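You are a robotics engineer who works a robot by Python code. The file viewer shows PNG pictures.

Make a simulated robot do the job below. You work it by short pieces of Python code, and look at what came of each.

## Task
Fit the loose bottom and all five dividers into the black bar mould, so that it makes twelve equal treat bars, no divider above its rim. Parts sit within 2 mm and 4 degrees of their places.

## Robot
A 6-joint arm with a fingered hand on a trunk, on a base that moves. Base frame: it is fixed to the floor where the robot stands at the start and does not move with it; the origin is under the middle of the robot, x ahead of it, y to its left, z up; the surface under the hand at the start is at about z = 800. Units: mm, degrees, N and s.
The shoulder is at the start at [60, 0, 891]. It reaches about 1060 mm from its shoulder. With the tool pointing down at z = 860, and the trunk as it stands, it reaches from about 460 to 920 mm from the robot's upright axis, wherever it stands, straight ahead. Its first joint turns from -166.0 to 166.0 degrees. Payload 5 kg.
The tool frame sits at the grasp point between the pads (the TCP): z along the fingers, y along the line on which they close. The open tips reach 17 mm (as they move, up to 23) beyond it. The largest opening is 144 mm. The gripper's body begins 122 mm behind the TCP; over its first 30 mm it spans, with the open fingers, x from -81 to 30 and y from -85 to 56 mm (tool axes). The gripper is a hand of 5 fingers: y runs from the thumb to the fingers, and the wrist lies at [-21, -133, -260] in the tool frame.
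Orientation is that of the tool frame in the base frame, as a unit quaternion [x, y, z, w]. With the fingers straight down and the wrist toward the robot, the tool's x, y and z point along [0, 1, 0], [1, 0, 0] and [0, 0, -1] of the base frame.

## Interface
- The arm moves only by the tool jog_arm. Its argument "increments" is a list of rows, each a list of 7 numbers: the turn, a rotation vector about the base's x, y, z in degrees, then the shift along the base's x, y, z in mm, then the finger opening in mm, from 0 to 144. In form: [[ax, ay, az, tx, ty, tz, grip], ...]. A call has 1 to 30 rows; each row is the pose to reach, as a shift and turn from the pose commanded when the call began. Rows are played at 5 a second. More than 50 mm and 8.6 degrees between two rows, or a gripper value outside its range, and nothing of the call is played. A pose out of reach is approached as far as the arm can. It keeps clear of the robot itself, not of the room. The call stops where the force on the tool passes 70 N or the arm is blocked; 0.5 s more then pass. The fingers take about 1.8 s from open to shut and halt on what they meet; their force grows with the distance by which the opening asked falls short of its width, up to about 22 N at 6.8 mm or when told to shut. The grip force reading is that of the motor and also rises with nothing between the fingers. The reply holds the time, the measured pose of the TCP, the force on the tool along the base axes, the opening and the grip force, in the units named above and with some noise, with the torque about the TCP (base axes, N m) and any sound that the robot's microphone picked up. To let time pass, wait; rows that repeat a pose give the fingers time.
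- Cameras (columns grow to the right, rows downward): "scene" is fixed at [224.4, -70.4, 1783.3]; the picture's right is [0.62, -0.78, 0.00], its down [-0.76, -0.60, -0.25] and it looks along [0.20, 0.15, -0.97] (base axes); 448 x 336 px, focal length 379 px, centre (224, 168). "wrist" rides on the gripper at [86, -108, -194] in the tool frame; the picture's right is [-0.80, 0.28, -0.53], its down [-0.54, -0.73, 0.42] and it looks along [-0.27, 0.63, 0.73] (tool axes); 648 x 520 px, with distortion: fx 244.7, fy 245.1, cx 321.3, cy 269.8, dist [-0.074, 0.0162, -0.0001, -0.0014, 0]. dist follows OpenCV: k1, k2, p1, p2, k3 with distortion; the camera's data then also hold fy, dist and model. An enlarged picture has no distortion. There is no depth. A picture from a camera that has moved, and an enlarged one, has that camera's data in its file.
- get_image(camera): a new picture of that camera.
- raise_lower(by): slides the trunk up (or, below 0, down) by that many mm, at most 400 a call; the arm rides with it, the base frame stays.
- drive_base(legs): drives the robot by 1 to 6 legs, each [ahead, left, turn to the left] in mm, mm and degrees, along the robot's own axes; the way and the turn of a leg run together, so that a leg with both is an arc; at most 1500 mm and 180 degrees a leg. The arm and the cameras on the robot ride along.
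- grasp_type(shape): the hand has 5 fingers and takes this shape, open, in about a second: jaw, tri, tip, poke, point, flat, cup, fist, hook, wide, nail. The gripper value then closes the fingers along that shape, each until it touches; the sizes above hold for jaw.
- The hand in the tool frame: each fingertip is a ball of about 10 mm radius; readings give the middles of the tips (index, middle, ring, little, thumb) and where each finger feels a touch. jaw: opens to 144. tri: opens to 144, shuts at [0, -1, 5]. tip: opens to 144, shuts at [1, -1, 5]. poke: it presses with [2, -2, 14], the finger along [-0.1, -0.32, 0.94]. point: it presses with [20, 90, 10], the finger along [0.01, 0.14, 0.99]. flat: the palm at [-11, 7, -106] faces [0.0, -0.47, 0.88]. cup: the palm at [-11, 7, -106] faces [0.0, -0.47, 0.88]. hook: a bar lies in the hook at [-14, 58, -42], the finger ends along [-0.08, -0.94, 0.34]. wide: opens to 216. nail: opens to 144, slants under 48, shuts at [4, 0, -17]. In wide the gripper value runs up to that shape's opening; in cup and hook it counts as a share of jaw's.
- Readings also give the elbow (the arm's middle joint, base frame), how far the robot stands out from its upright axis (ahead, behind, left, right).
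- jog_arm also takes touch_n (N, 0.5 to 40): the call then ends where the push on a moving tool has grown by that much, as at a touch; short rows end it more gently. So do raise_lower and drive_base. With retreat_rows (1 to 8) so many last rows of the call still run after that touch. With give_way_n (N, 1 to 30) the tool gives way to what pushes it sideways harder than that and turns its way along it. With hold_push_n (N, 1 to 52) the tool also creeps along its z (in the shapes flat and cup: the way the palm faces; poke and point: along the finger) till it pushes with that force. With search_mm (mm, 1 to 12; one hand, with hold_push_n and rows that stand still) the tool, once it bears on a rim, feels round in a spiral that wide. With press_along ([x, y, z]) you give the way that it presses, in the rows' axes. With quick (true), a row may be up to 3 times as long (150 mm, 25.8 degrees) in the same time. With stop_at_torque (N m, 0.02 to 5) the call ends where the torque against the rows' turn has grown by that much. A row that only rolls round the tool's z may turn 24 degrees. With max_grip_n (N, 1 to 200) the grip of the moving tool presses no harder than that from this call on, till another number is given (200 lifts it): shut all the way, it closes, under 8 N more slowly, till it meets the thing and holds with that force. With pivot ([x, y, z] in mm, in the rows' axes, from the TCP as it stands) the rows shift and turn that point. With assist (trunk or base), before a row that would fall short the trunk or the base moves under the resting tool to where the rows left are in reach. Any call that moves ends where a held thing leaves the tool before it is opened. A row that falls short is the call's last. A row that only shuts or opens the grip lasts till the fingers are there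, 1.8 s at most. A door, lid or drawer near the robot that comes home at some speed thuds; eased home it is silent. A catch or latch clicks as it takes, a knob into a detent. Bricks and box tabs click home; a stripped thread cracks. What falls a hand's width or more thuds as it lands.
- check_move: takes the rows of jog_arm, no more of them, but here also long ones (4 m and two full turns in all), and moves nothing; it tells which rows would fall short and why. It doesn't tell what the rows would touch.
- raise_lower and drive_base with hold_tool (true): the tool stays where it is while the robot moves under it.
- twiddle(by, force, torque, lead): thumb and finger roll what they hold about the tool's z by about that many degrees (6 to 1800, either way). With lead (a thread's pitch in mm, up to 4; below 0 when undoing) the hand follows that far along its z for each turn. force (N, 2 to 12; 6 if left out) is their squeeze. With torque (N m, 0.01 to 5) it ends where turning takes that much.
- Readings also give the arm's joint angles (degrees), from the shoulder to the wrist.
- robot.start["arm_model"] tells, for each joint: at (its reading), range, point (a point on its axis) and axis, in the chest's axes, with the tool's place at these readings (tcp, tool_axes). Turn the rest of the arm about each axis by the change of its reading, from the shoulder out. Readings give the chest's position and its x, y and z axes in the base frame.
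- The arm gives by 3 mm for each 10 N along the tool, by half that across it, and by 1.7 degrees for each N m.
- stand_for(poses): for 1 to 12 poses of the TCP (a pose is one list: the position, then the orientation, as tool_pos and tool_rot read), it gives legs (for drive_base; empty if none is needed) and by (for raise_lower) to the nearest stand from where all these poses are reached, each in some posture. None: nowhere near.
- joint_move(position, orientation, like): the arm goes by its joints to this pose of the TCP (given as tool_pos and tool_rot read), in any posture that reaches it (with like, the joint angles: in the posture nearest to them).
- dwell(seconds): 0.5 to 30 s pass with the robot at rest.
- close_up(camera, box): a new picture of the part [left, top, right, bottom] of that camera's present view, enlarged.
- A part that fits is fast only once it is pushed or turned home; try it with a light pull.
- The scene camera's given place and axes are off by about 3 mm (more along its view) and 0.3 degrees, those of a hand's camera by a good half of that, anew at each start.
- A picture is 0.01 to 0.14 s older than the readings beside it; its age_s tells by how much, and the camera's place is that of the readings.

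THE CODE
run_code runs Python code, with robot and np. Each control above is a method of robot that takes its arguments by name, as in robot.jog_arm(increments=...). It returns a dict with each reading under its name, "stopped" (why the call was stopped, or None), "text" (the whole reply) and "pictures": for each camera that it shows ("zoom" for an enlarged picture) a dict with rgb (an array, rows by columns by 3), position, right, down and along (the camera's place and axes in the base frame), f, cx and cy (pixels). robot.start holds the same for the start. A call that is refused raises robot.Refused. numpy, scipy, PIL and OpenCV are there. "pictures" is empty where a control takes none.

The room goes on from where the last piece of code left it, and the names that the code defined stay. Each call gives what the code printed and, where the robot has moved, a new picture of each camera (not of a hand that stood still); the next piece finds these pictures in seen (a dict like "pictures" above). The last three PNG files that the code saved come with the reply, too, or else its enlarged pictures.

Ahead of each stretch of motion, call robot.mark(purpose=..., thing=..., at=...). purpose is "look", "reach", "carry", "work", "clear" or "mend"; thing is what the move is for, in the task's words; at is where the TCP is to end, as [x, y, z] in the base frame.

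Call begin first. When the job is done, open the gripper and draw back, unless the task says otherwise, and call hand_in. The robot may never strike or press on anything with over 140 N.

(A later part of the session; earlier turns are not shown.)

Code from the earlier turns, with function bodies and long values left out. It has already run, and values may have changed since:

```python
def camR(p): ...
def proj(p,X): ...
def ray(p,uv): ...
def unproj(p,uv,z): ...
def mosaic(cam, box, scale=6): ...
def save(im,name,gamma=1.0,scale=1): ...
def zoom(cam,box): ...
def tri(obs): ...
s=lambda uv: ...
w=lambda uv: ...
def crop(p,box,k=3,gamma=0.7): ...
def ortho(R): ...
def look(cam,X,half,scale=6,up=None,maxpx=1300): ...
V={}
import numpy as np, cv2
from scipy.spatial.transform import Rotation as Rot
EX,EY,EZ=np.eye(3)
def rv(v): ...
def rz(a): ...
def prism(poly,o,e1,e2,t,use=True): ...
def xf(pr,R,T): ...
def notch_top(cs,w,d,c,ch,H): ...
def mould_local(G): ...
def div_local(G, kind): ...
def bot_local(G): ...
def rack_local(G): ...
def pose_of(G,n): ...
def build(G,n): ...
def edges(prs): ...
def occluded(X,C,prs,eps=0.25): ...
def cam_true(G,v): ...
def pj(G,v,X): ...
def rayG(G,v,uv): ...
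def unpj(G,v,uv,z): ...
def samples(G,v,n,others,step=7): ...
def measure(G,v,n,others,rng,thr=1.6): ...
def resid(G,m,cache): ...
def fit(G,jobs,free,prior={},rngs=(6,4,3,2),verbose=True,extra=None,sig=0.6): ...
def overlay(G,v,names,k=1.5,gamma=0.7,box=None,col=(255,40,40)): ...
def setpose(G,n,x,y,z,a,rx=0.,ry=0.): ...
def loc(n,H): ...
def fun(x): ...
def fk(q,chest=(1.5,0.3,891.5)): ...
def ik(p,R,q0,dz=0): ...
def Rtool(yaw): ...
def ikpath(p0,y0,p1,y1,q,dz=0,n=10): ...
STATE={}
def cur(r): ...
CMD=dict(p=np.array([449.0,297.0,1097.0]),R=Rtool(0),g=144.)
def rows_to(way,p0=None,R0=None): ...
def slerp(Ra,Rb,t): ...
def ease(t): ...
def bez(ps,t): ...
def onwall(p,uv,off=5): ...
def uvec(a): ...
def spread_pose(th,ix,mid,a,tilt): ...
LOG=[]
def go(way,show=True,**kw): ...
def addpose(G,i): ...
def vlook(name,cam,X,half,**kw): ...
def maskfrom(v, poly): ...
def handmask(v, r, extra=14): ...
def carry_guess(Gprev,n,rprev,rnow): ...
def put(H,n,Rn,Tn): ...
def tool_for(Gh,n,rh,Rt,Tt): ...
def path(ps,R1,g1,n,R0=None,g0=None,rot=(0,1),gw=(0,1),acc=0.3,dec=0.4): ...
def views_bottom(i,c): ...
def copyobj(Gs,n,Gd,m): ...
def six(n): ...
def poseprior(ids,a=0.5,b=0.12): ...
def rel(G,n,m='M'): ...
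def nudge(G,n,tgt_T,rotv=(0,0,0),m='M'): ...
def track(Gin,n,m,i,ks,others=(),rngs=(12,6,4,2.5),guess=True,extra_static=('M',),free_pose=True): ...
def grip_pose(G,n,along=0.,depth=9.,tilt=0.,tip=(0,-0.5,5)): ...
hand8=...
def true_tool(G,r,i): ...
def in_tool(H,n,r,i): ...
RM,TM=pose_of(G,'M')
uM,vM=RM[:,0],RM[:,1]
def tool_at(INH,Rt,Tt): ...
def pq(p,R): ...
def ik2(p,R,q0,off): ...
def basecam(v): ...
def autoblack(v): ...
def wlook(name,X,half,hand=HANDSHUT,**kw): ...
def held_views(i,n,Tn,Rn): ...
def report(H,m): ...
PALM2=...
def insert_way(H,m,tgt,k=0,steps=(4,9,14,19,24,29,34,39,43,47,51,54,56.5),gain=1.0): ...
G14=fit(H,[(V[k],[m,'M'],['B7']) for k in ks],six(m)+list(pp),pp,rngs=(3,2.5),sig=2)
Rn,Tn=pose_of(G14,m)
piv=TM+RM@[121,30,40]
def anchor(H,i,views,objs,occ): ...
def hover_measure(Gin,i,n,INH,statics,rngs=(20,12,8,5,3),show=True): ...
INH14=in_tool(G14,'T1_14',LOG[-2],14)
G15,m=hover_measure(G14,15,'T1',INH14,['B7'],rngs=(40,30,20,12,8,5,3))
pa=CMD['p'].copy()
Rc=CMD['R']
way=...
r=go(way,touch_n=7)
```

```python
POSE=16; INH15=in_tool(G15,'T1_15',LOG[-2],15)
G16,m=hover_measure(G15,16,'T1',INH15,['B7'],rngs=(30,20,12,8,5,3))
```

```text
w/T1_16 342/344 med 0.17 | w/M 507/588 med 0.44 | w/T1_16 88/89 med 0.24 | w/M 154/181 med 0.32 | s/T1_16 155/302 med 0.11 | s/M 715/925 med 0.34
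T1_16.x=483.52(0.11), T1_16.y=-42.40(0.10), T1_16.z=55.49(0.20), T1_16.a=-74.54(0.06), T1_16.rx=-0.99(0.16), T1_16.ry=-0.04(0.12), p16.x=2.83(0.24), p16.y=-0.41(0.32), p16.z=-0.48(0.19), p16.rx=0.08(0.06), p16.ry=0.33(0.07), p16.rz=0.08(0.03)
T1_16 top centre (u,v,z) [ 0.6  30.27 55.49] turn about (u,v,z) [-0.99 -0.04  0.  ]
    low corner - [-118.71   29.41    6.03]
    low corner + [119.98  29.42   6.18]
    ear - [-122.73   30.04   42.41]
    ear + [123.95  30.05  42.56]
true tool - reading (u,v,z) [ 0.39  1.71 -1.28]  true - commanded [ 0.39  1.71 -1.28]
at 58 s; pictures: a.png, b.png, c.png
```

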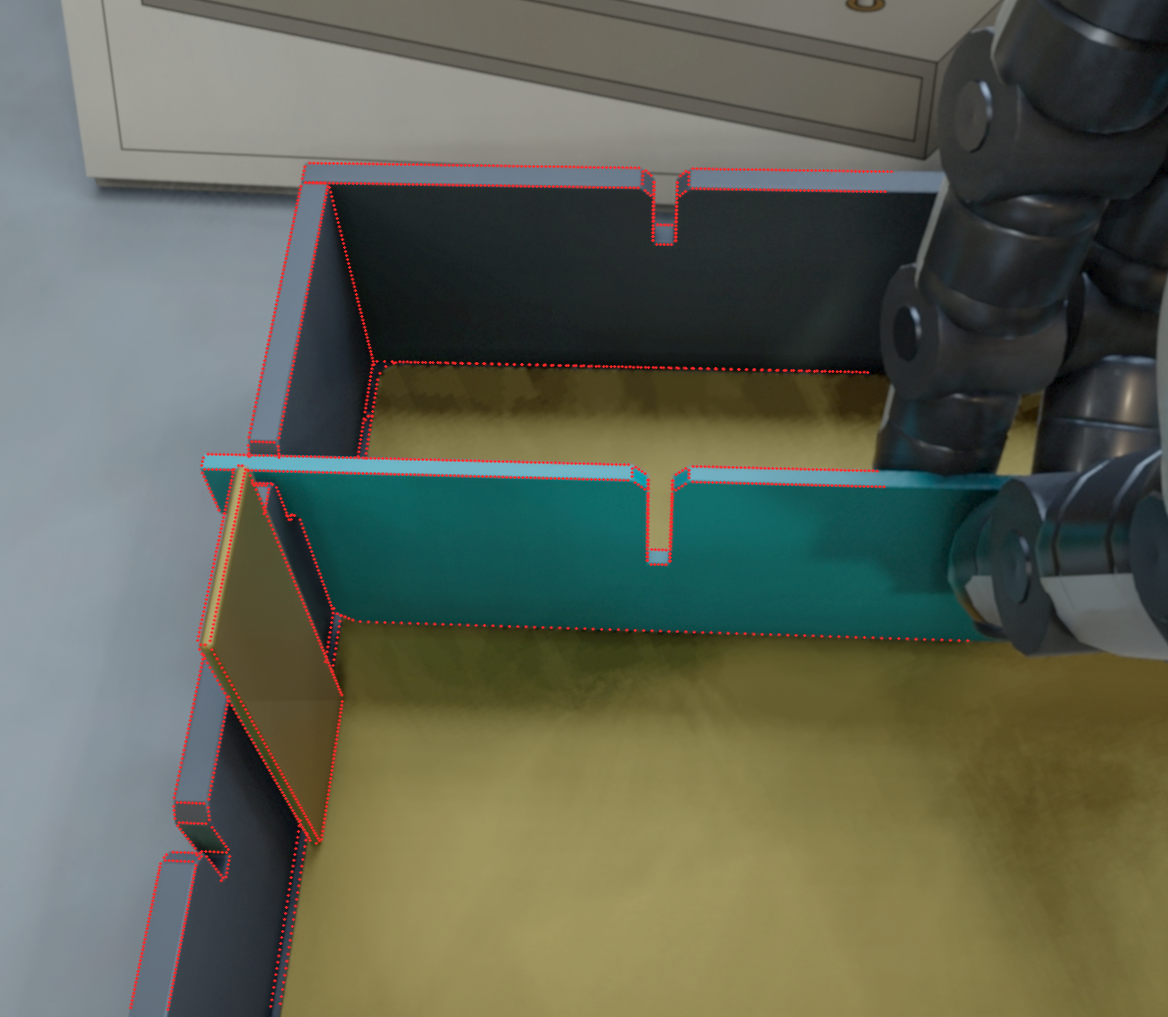

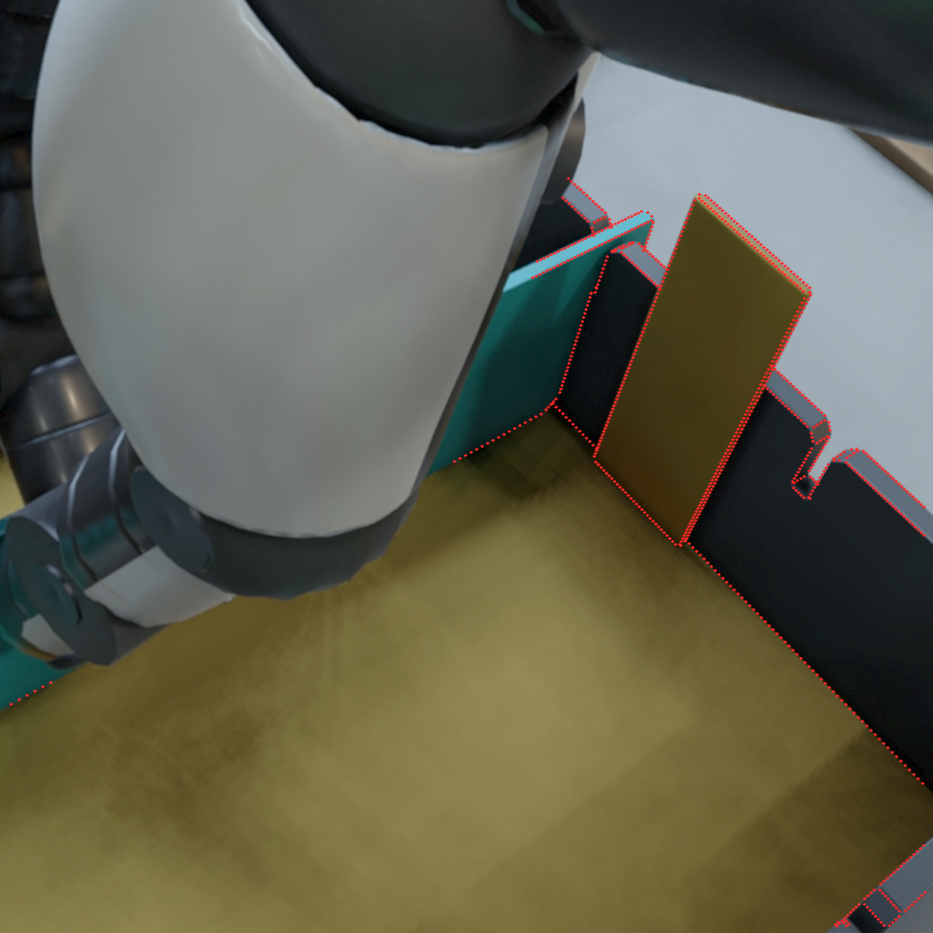

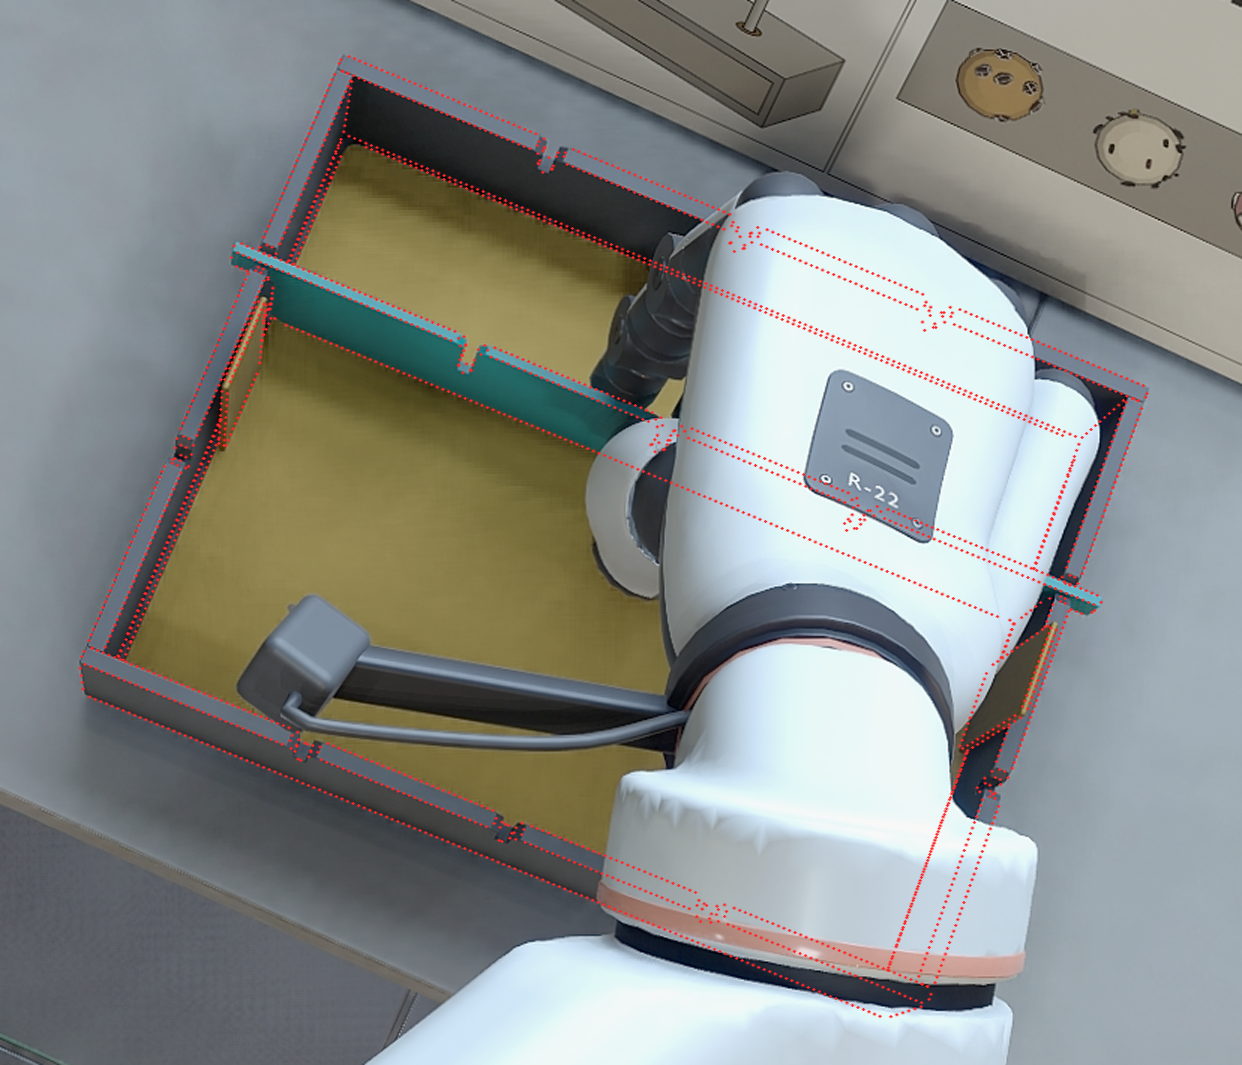

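```python
G=G16; copyobj(G,'T1_16',G,'T1s')
pa=CMD['p'].copy(); Rc=CMD['R']
robot.mark(purpose='clear',thing='first teal divider',at=[float(x) for x in pa+[0,0,28]])
r=go([(pa,Rc,12),(pa+[0,0,4],Rc,12),(pa+[0,0,14],Rc,12),(pa+[0,0,28],Rc,12)],show=False); print(r['tool_pos'],r['ft_force'],r['fingertips'],r['stopped'])
pg,Rg=grip_pose(G,'T2',along=6,depth=8.5,tilt=4.5,tip=(0,-0.8,5)); ph=pg+[0,0,26]; pa=CMD['p'].copy()
robot.mark(purpose='reach',thing='second teal divider',at=[float(x) for x in pg])
way=path([pa,pa+[-5,10,50],(400,130,935),ph+[5,-15,50],ph],Rg,12,13,acc=.15,dec=.45,rot=(0,.8))
t=robot.check_move(increments=rows_to(way))['text']; print(t[:100])
if t.startswith('every'): r=go(way+[way[-1]])
```

```text
[480.1, -39.6, 880.9] [0.3, -0.2, 0.9] [[11.2, 15.8, 5.1], [-12.7, 15.6, 5.9], [-35.0, -10.7, -78.8], [-51.6, -12.9, -87.9], [-1.0, -17.8, 4.2]] None
every row is in reach
fingertips at the last pose, as now bent (base frame): [[348.0, 306.0, 877.0],
clock: 63.9
tool_pos: [336.8, 289.3, 880.5]
tool_rot: [0.566, 0.824, 0.03, 0.022]
ft_force: [-0.6, 0.0, -0.1]
torque: [0.0, 0.0, 0.02]
finger_gap: 13.5
gripper_force: 0.1
shape: tri
fingertips: [[11.2, 15.8, 5.1], [-12.7, 15.6, 5.9], [-35.0, -10.7, -78.8], [-51.6, -12.9, -87.9], [-1.0, -17.8, 4.2]]
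joint angles: [-36.3, -11.8, 0.0, 123.5, -29.4, 34.5, 20.7]
elbow: [-117.7, -21.5, 1246.6]
joints allow a turn about the tool's z of: [210.0, 0.0]
trunk travel left (down, up): [-300.0, 290.0]
robot x, y, heading: [-153.4, -4.0, 0.1]
stands out: [559.0, 319.0, 339.0, 319.0]
chest position: [-148.6, 1.1, 890.0]
chest axes: [[1.0, 0.0, -0.0003], [0.0, 1.0, -0.0009], [0.0003, 0.0009, 1.0]]
stopped: None | pos err [-1.39  0.37 -0.35] rot err [-0.21  0.18 -0.36]
at 64 s; pictures: scene, wrist
```

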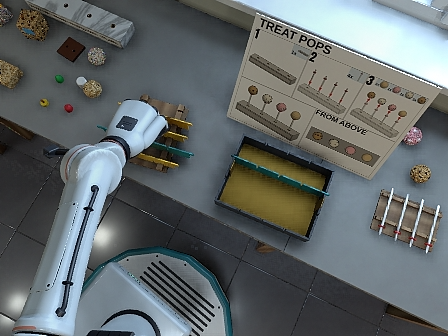

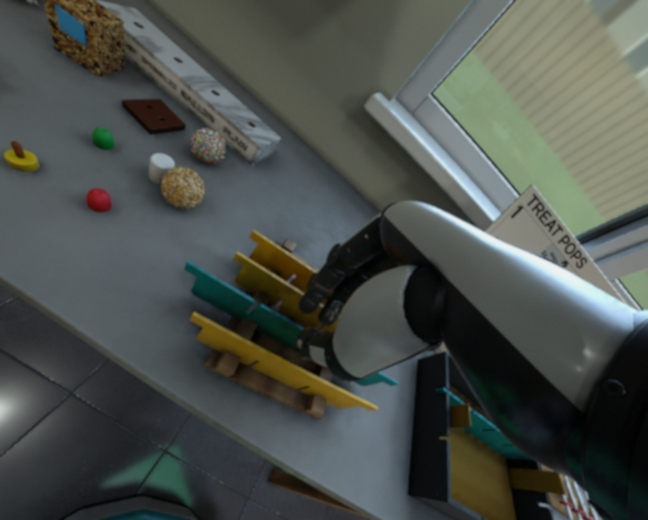

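```python
POSE=17; p,R=cur(r)
HAND12=[PALM2,hand8[1],hand8[2]]
def rack_measure(G,i,n,names):
    Tn=pose_of(G,n)[1]; v=wlook('w%d_rack'%i,Tn+[0,0,-15],(150,105),hand=HAND12,up=[1,0.4,0.3])
    H=anchor(G,i,[v],list(names),['R']); pp=poseprior([i],1.5,.3); H=fit(H,[(v,list(names),['R'])],list(pp),pp,rngs=(3,2.5),sig=2)
    o,Rr=in_tool(H,n,STATE['r'],i); pt_,Rt_=true_tool(H,STATE['r'],i)
    print('divider in tool',o,'true-cmd',pt_-CMD['p'],np.degrees(Rot.from_matrix(Rt_@CMD['R'].T).as_rotvec()))
    save(overlay(H,v,list(names)+['R'],k=1),'a.png'); return H
G17=rack_measure(G,17,'T2',['Y1','Y2','T2','Y3'])
a=vlook('tmp','wrist',p+R@[5,15,-15],42,up=EZ); b=vlook('tmp2','scene',p+R@[0,10,-10],55)
save(a,'b.png',.5,2); save(b,'c.png',.6,3.5)
```

```text
w/Y1 113/158 med 0.27 | w/Y2 184/218 med 0.42 | w/T2 331/351 med 0.31 | w/Y3 423/437 med 0.40
p17.x=1.44(0.35), p17.y=-1.12(0.44), p17.z=0.01(0.32), p17.rx=-0.03(0.08), p17.ry=0.24(0.09), p17.rz=0.04(0.05)
divider in tool [-5.53 -0.96 21.61] true-cmd [-0.71 -0.75 -0.93] [-0.24  0.42 -0.32]
at 64 s; pictures: a.png, b.png, c.png
```

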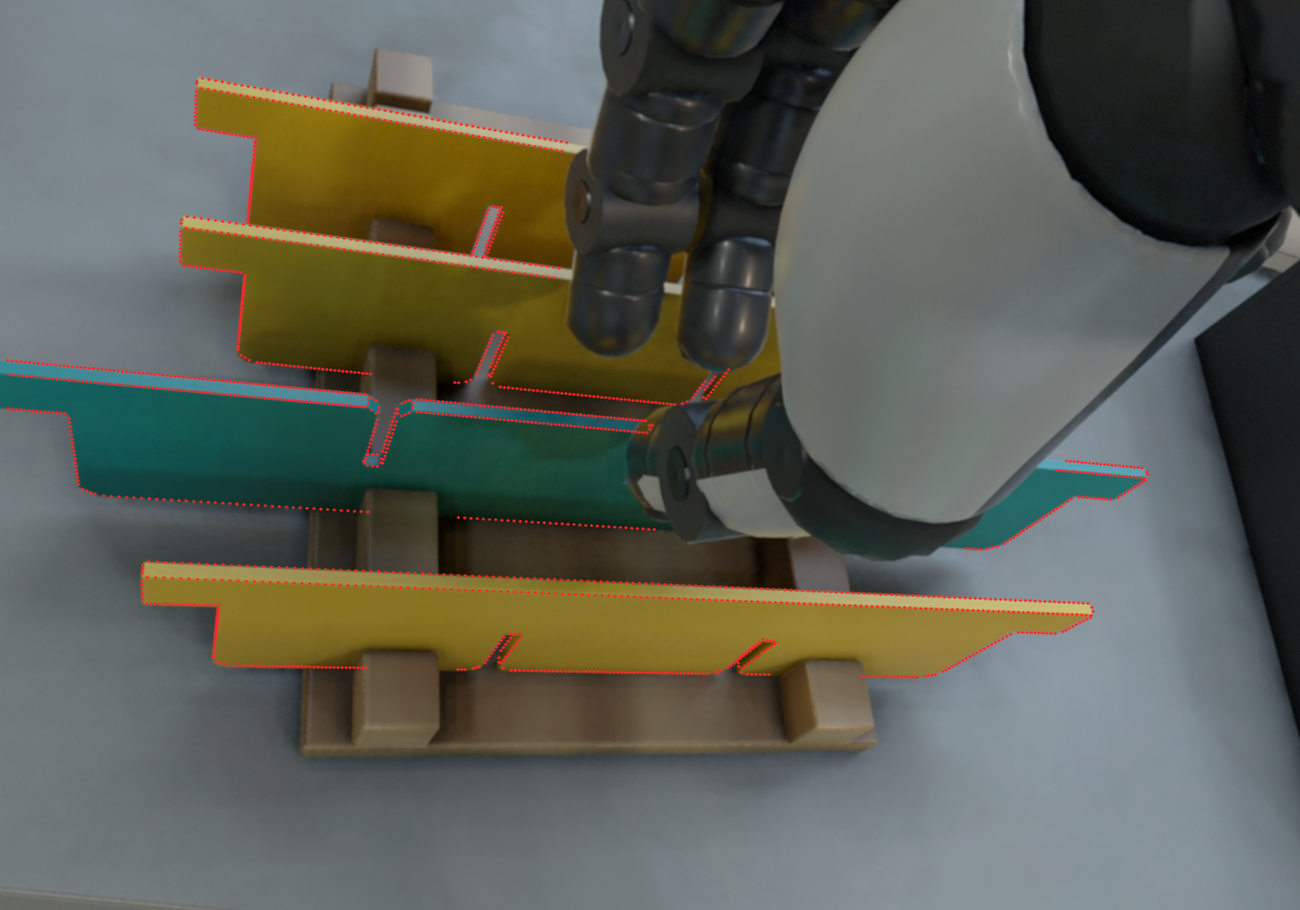

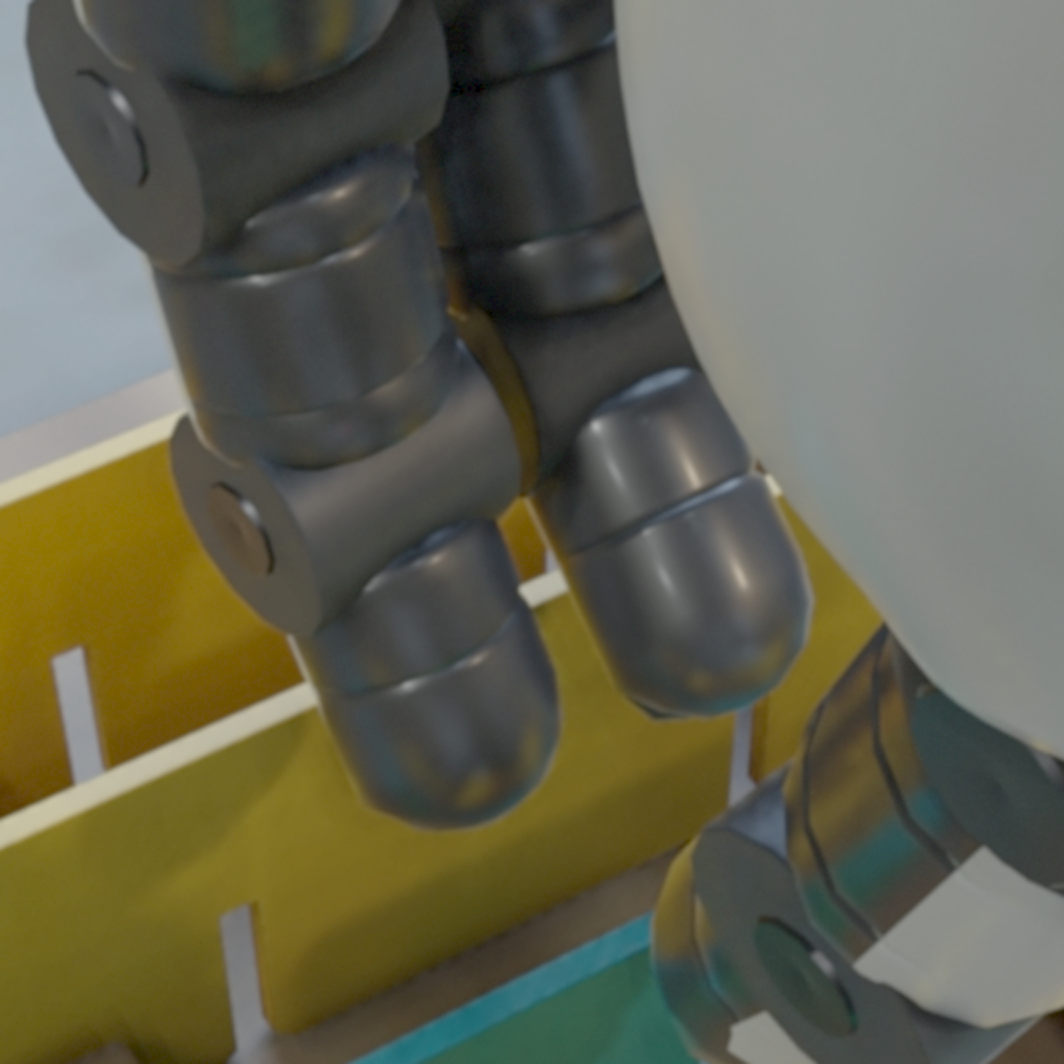

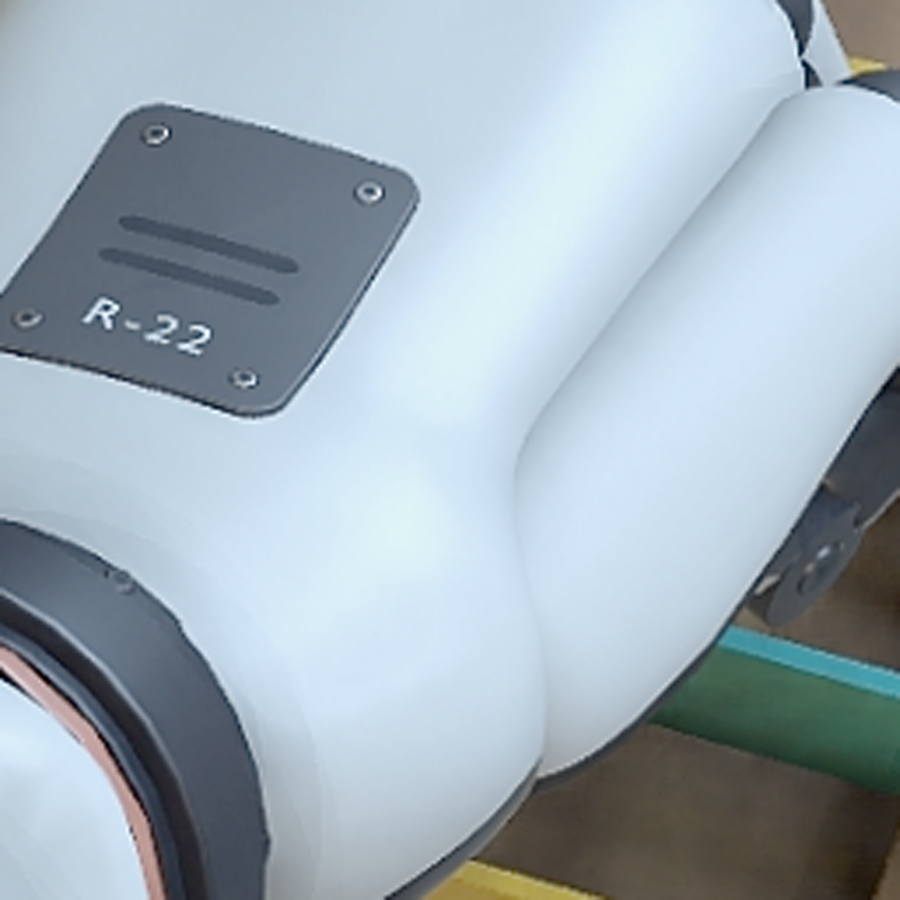

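```python
pt_,Rt_=true_tool(G17,r,17)
C,d=rayG(G17,a,np.array([(242,528),(112,128),(478,400)])/2); Ct=Rt_.T@(C-pt_); dt_=d@Rt_
for nm,i,xs in (('index DIP',0,(22,24,26)),('index PIP',1,(25,28,31)),('middle DIP',2,(-3,-1,1))):
    for x in xs: print(nm,Ct+dt_[i]*((x-Ct[0])/dt_[i,0]))
for n in ('Y2','Y3'): print(n,'top centre in tool at grip',Rt_.T@(pose_of(G17,n)[1]-pt_+[0,0,25]))
```

```text
index DIP [22.   32.91 -8.24]
index DIP [ 24.    28.43 -14.15]
index DIP [ 26.    23.95 -20.06]
index PIP [ 25.    44.52 -44.23]
index PIP [ 28.    36.89 -51.73]
index PIP [ 31.    29.25 -59.23]
middle DIP [-3.   37.52 -5.88]
middle DIP [ -1.    34.21 -10.16]
middle DIP [  1.    30.9  -14.44]
Y2 top centre in tool at grip [-5.33 38.8  -0.61]
Y3 top centre in tool at grip [ -5.84 -37.16  -6.07]
at 64 s; pictures: none, as the robot has not moved
```

```python
G=G17; pa=CMD['p'].copy(); Rc=rz(0.1)@CMD['R']; vR=uvec(G['T2.a']+90)
way=[(pa+vR*dv-EZ*dz,Rc,12) for dv,dz in [(0.8,4),(1,9),(1,14),(1,19),(1,23),(1,24.5)]]
r=go(way,touch_n=8)
if r['stopped'] is None:
    r=go([(CMD['p'],CMD['R'],0)])
```

```text
clock: 65.6
tool_pos: [338.9, 289.7, 857.9]
tool_rot: [0.566, 0.824, 0.031, 0.023]
ft_force: [-0.5, -0.4, 3.6]
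torque: [0.02, -0.12, -0.07]
finger_gap: 14.7
gripper_force: 0.2
shape: tri
fingertips: [[11.2, 15.8, 5.1], [-11.9, 14.9, 4.1], [-35.0, -10.7, -78.8], [-51.6, -12.9, -87.9], [-1.0, -17.8, 4.2]]
touch: [-, [-10.9, 37.1, 2.8], -, -, -]
joint angles: [-36.4, -10.6, 0.0, 125.7, -31.3, 30.5, 25.0]
elbow: [-109.9, -13.9, 1246.9]
joints allow a turn about the tool's z of: [210.0, 0.0]
trunk travel left (down, up): [-300.0, 290.0]
robot x, y, heading: [-153.4, -4.0, 0.1]
stands out: [561.0, 319.0, 339.0, 319.0]
chest position: [-148.7, 0.9, 890.1]
chest axes: [[1.0, -0.0001, -0.0002], [0.0001, 1.0, -0.0008], [0.0002, 0.0008, 1.0]]
stopped: None | pos err [-0.22  0.41  1.55] rot err [-0.18  0.02 -0.46]
clock: 67.2
tool_pos: [338.8, 290.1, 857.9]
tool_rot: [0.565, 0.824, 0.031, 0.023]
ft_force: [-0.2, -0.3, 3.8]
mean force: [-0.12, -0.46, 4.03]
torque: [-0.02, -0.13, 0.03]
finger_gap: 1.5
gripper_force: 22.3
shape: tri
fingertips: [[11.4, 8.1, 4.9], [-12.5, 8.3, 5.2], [-35.0, -10.2, -86.8], [-51.3, -10.2, -94.7], [0.1, -11.5, 2.8]]
touch: [[13.0, -0.4, 5.0], [-11.9, -0.4, 4.0], -, -, [0.3, -3.0, 3.7]]
joint angles: [-36.4, -10.6, 0.0, 125.7, -31.2, 30.5, 24.9]
elbow: [-109.9, -13.9, 1246.9]
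joints allow a turn about the tool's z of: [210.0, 0.0]
trunk travel left (down, up): [-300.0, 290.0]
robot x, y, heading: [-153.4, -4.0, 0.1]
stands out: [554.0, 319.0, 339.0, 319.0]
chest position: [-148.7, 1.0, 890.1]
chest axes: [[1.0, -0.0001, -0.0002], [0.0001, 1.0, -0.0008], [0.0002, 0.0008, 1.0]]
stopped: None | pos err [-0.32  0.81  1.55] rot err [-0.18  0.01 -0.37]
at 67 s; pictures: scene, wrist
```

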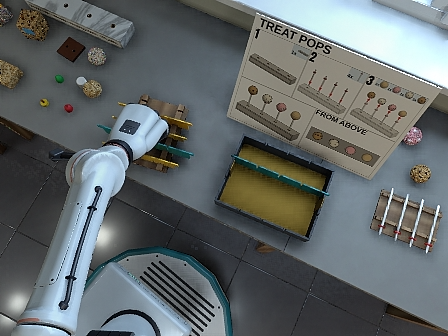

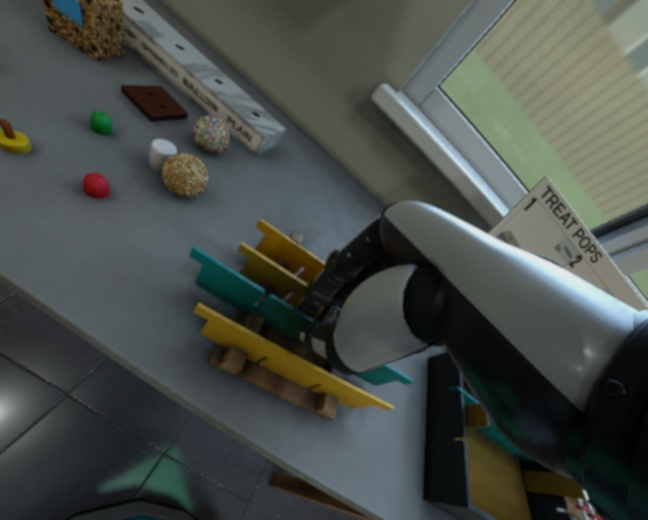

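```python
def grip_measure(G,i,n,names):
    Tn=pose_of(G,n)[1]; v=wlook('w%d_rack'%i,Tn+[0,0,-15],(150,100),up=[1,0.4,0.3]); vs=vlook('s%d'%i,'scene',Tn-[0,0,20],(150,110)); vs['mask']=[]
    m='%s_%d'%(n,i); H=dict(G); copyobj(G,n,H,m)
    H=anchor(H,i,[v],list(names)+[m],['R']); pp=poseprior([i],1.5,.3)
    H=fit(H,[(v,[m],['R']+list(names)),(vs,[m],['R']+list(names))],six(m),{},rngs=(10,6,4),sig=2,verbose=False)
    H=fit(H,[(v,list(names)+[m],['R']),(vs,list(names)+[m],['R'])],list(pp)+six(m),pp,rngs=(3,2.5),sig=2)
    I=in_tool(H,m,STATE['r'],i); print('in tool',I[0],np.degrees(Rot.from_matrix(I[1]@np.diag([-1,1,-1])).as_rotvec()))
    save(overlay(H,v,list(names)+[m,'R'],k=1),'a.png'); save(overlay(H,vs,list(names)+[m,'R'],k=1.5),'b.png'); return H,I
POSE=18; G18,INH=grip_measure(G,18,'T2',['Y1','Y2','Y3'])
```

```text
w/Y1 110/146 med 0.29 | w/Y2 96/175 med 0.38 | w/Y3 429/444 med 0.63 | w/T2_18 157/340 med 0.50 | s/Y1 93/203 med 0.14 | s/Y2 41/199 med 0.71 | s/Y3 106/202 med 0.17 | s/T2_18 137/274 med 0.33
p18.x=1.22(0.41), p18.y=-0.50(0.52), p18.z=0.15(0.40), p18.rx=-0.08(0.12), p18.ry=0.25(0.12), p18.rz=0.04(0.06), T2_18.x=341.16(0.22), T2_18.y=283.86(0.18), T2_18.z=55.89(0.47), T2_18.a=-69.17(0.11), T2_18.rx=-1.19(0.38), T2_18.ry=-0.87(0.22)
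in tool [-5.9  -0.28  0.83] [ 5.35 -0.72  0.3 ]
at 67 s; pictures: a.png, b.png
```

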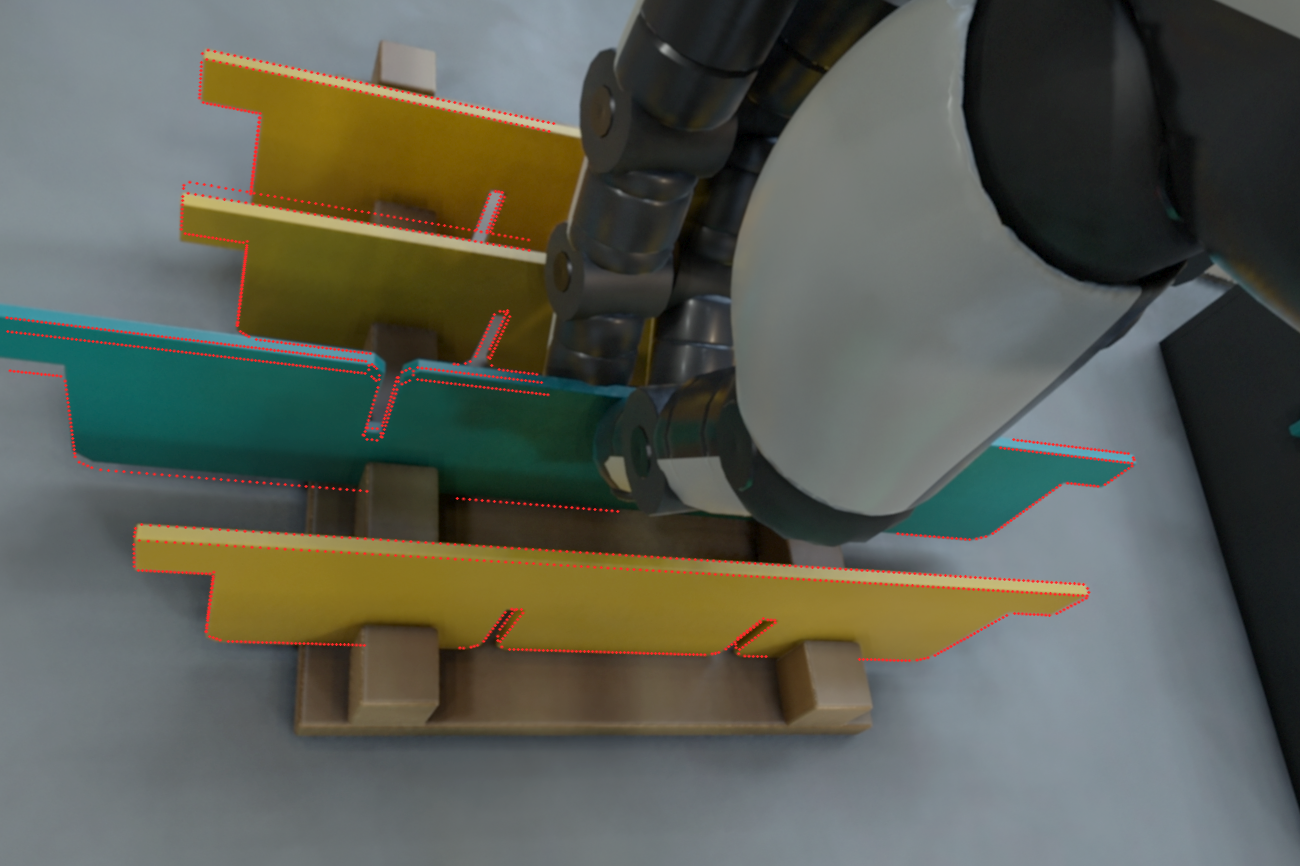

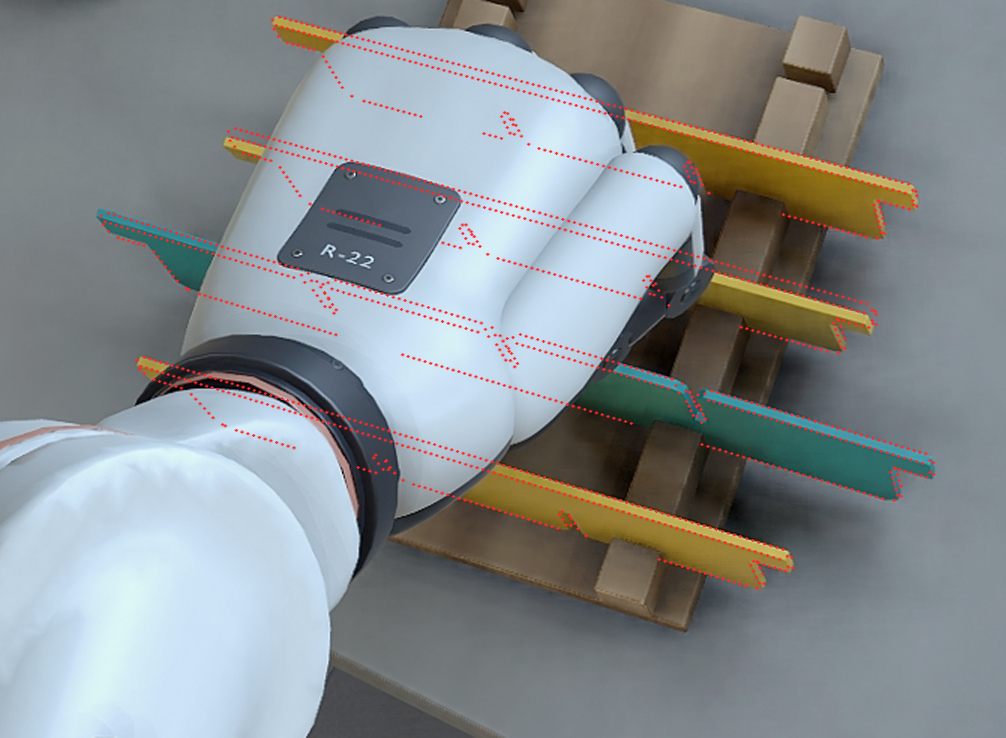

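```python
H=dict(G18); copyobj(G,'T2',H,'T2_18'); H['T2_18.x']+=0.8; H['T2_18.y']+=0.3; H['T2_18.rx']=-1.
H=fit(H,[(V['w18_rack'],['T2_18'],['R','Y3']),(V['s18'],['T2_18'],['R','Y3'])],['T2_18.x','T2_18.y','T2_18.a','T2_18.rx'],{},rngs=(5,4,3),sig=2)
INH=in_tool(H,'T2_18',r,18); print(INH[0],np.degrees(Rot.from_matrix(INH[1]@np.diag([-1,1,-1])).as_rotvec())); G=H
def tilted(th,corner,k=0,kind='T',side=-1,lat=0.):
    """pose with the low bottom corner on 'side' at (along, z)=corner; lat: place across, in the divider's own axes"""
    Rk=RM@rz(k); Rt=Rk@rv([0,side*th,0]); c=np.array([side*G[kind+'B']/2,0,-G['dH']])
    return Rt,TM+Rk@[side*corner[0],lat,corner[1]]-Rt@c
pt,Rt=tool_at(INH,*tilted(3.5,(117.4,61),lat=-30)); print(pt)
robot.mark(purpose='carry',thing='second teal divider',at=[float(x) for x in tool_at(INH,RM,TM-vM*30+[0,0,55.5])[0]])
pa=CMD['p'].copy(); Ra=CMD['R']
way=[(pa+[0,0,dz],Ra,0) for dz in (4,12,24,40)]; p2=pa+[0,0,40]
way+=path([p2,p2+[0,0,70],pa+[22,-60,103],pt+[-32,120,52],pt+[0,0,42],pt],Rt,0,15,R0=Ra,g0=0,acc=0.12,dec=.4,rot=(.15,.9))
for p_,R_,g in way:
    c=p_+R_@(INH[0]+INH[1]@[119,0,-49.4]); c2=p_+R_@(INH[0]+INH[1]@[-119,0,-49.4]); print(RM.T@(c-TM),RM.T@(c2-TM))
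t=robot.check_move(increments=rows_to(way))['text']; print(t[:200])
```

```text
w/T2_18 324/341 med 0.25 | s/T2_18 137/275 med 0.39
T2_18.x=341.51(0.07), T2_18.y=283.69(0.08), T2_18.a=-69.25(0.03), T2_18.rx=-1.49(0.21)
[-6.19  0.1  -0.81] [5.65 0.14 0.42]
[423.23 -50.74 917.11]
[-233.03   -9.18   10.72] [-469.88  -32.48   11.35]
[-233.03   -9.18   18.72] [-469.88  -32.48   19.35]
[-233.03   -9.18   30.72] [-469.88  -32.48   31.35]
[-233.03   -9.18   46.72] [-469.88  -32.48   47.35]
[-231.84   -9.1    60.35] [-468.69  -32.4    60.98]
[-215.86   -8.66   86.41] [-452.72  -31.96   87.04]
[-186.31   -9.18   99.95] [-423.26  -31.56   99.98]
[-154.22  -10.61  106.64] [-391.31  -31.36  105.58]
[-121.63  -12.52  110.46] [-358.88  -31.26  108.06]
[-88.89 -14.76 112.7 ] [-326.29  -31.2   108.79]
[-56.11 -17.19 113.81] [-293.63  -31.15  108.28]
[-23.34 -19.71 113.92] [-260.96  -31.09  106.7 ]
[  9.35 -22.23 112.88] [-228.32  -31.04  103.99]
[ 41.62 -24.63 110.36] [-196.07  -30.97   99.88]
[ 71.38 -26.75 105.96] [-166.29  -30.84   94.03]
[ 96.2  -28.44  99.23] [-141.43  -30.57   86.05]
[113.31 -29.6   89.82] [-124.27  -30.19   75.67]
[119.98 -29.99  79.73] [-117.58  -29.99   65.2 ]
[120.5  -30.    75.54] [-117.06  -30.     61.01]
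every row is in reach
fingertips at the last pose, as now bent (base frame): [[428.0, -37.0, 912.0], [434.0, -60.0, 913.0], [413.0, -84.0, 1005.0], [417.0, -99.0, 1014.0], [412.0, -53.0, 913.0]]
at 67 s; pictures: scene, wrist
```

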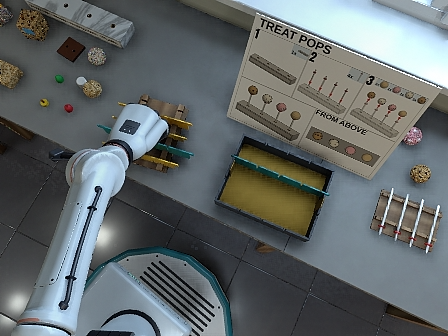

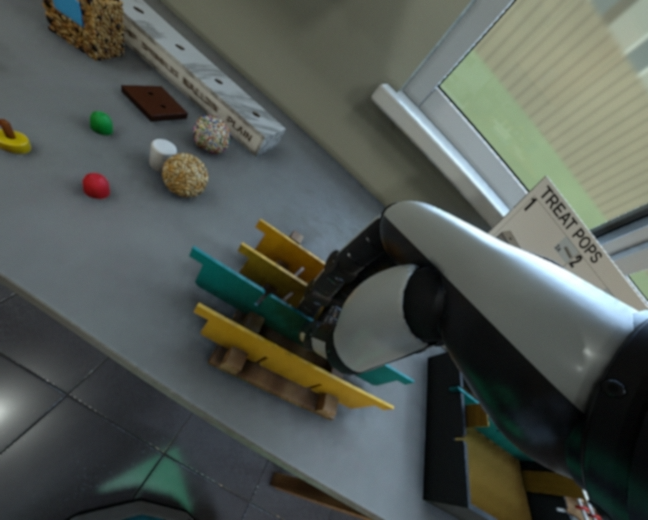

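```python
r=go(way+[way[-1]])
```

```text
clock: 72.0
tool_pos: [422.9, -49.5, 918.0]
tool_rot: [0.603, 0.796, 0.016, 0.051]
ft_force: [-0.1, 0.4, -0.5]
torque: [-0.05, -0.01, 0.02]
finger_gap: 1.3
gripper_force: 21.8
shape: tri
fingertips: [[11.4, 8.1, 4.9], [-12.5, 8.3, 5.2], [-35.6, -6.6, -92.3], [-53.3, -7.8, -100.1], [0.1, -11.5, 2.8]]
touch: [[12.0, 1.2, 3.6], [-11.7, 0.7, 4.1], -, -, [0.2, -1.5, 4.0]]
joint angles: [15.2, -11.0, 0.0, 117.6, 17.7, 44.5, -61.2]
elbow: [-115.5, 8.9, 1245.8]
joints allow a turn about the tool's z of: [10.0, -90.0]
trunk travel left (down, up): [-300.0, 290.0]
robot x, y, heading: [-153.4, -4.0, 0.1]
stands out: [637.0, 319.0, 319.0, 319.0]
chest position: [-147.6, 0.5, 890.9]
chest axes: [[1.0, -0.0001, -0.0005], [0.0001, 1.0, -0.0003], [0.0005, 0.0003, 1.0]]
stopped: None | pos err [-0.33  1.24  0.89] rot err [-0.06  0.63 -0.35]
at 72 s; pictures: scene, wrist
```

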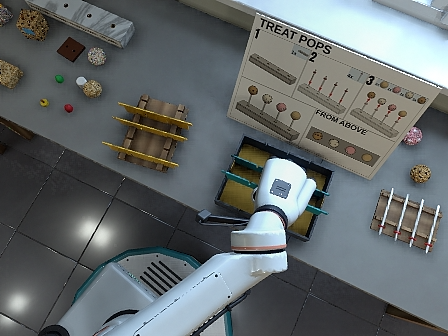

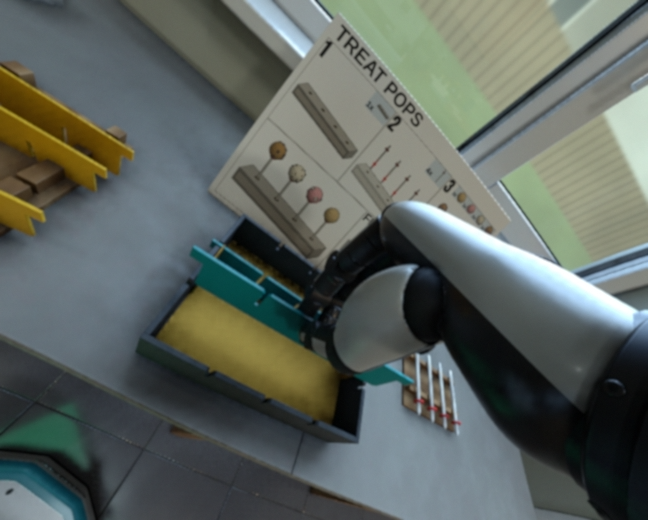

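```python
POSE=19; G19,m=hover_measure(G,19,'T2',INH,['B7','T1s'],rngs=(30,20,12,8,5,3)); I=in_tool(G19,m,r,19); print(I[0],np.degrees(Rot.from_matrix(I[1]@np.diag([-1,1,-1])).as_rotvec()))
```

```text
w/T2_19 346/354 med 0.19 | w/M 846/998 med 0.53 | w/T2_19 112/112 med 0.24 | w/M 361/378 med 0.39 | s/T2_19 164/324 med 0.55 | s/M 786/897 med 0.32
T2_19.x=424.52(0.14), T2_19.y=-57.30(0.11), T2_19.z=117.95(0.24), T2_19.a=-74.73(0.06), T2_19.rx=-1.13(0.15), T2_19.ry=-2.78(0.11), p19.x=1.06(0.24), p19.y=-0.86(0.29), p19.z=-0.49(0.26), p19.rx=-0.08(0.05), p19.ry=0.17(0.06), p19.rz=-0.02(0.03)
T2_19 top centre (u,v,z) [ -0.76 -30.57 117.95] turn about (u,v,z) [-1.14 -2.78 -0.19]
    low corner - [-117.57  -31.22   62.84]
    low corner + [120.83 -31.88  74.42]
    ear - [-123.33  -30.49   98.99]
    ear + [123.06 -31.17 110.95]
true tool - reading (u,v,z) [ 1.27  0.19 -0.83]  true - commanded [-0.01  0.2   0.06]
[-6.75 -0.62 -1.16] [5.96 0.79 0.27]
at 72 s; pictures: a.png, b.png, c.png
```

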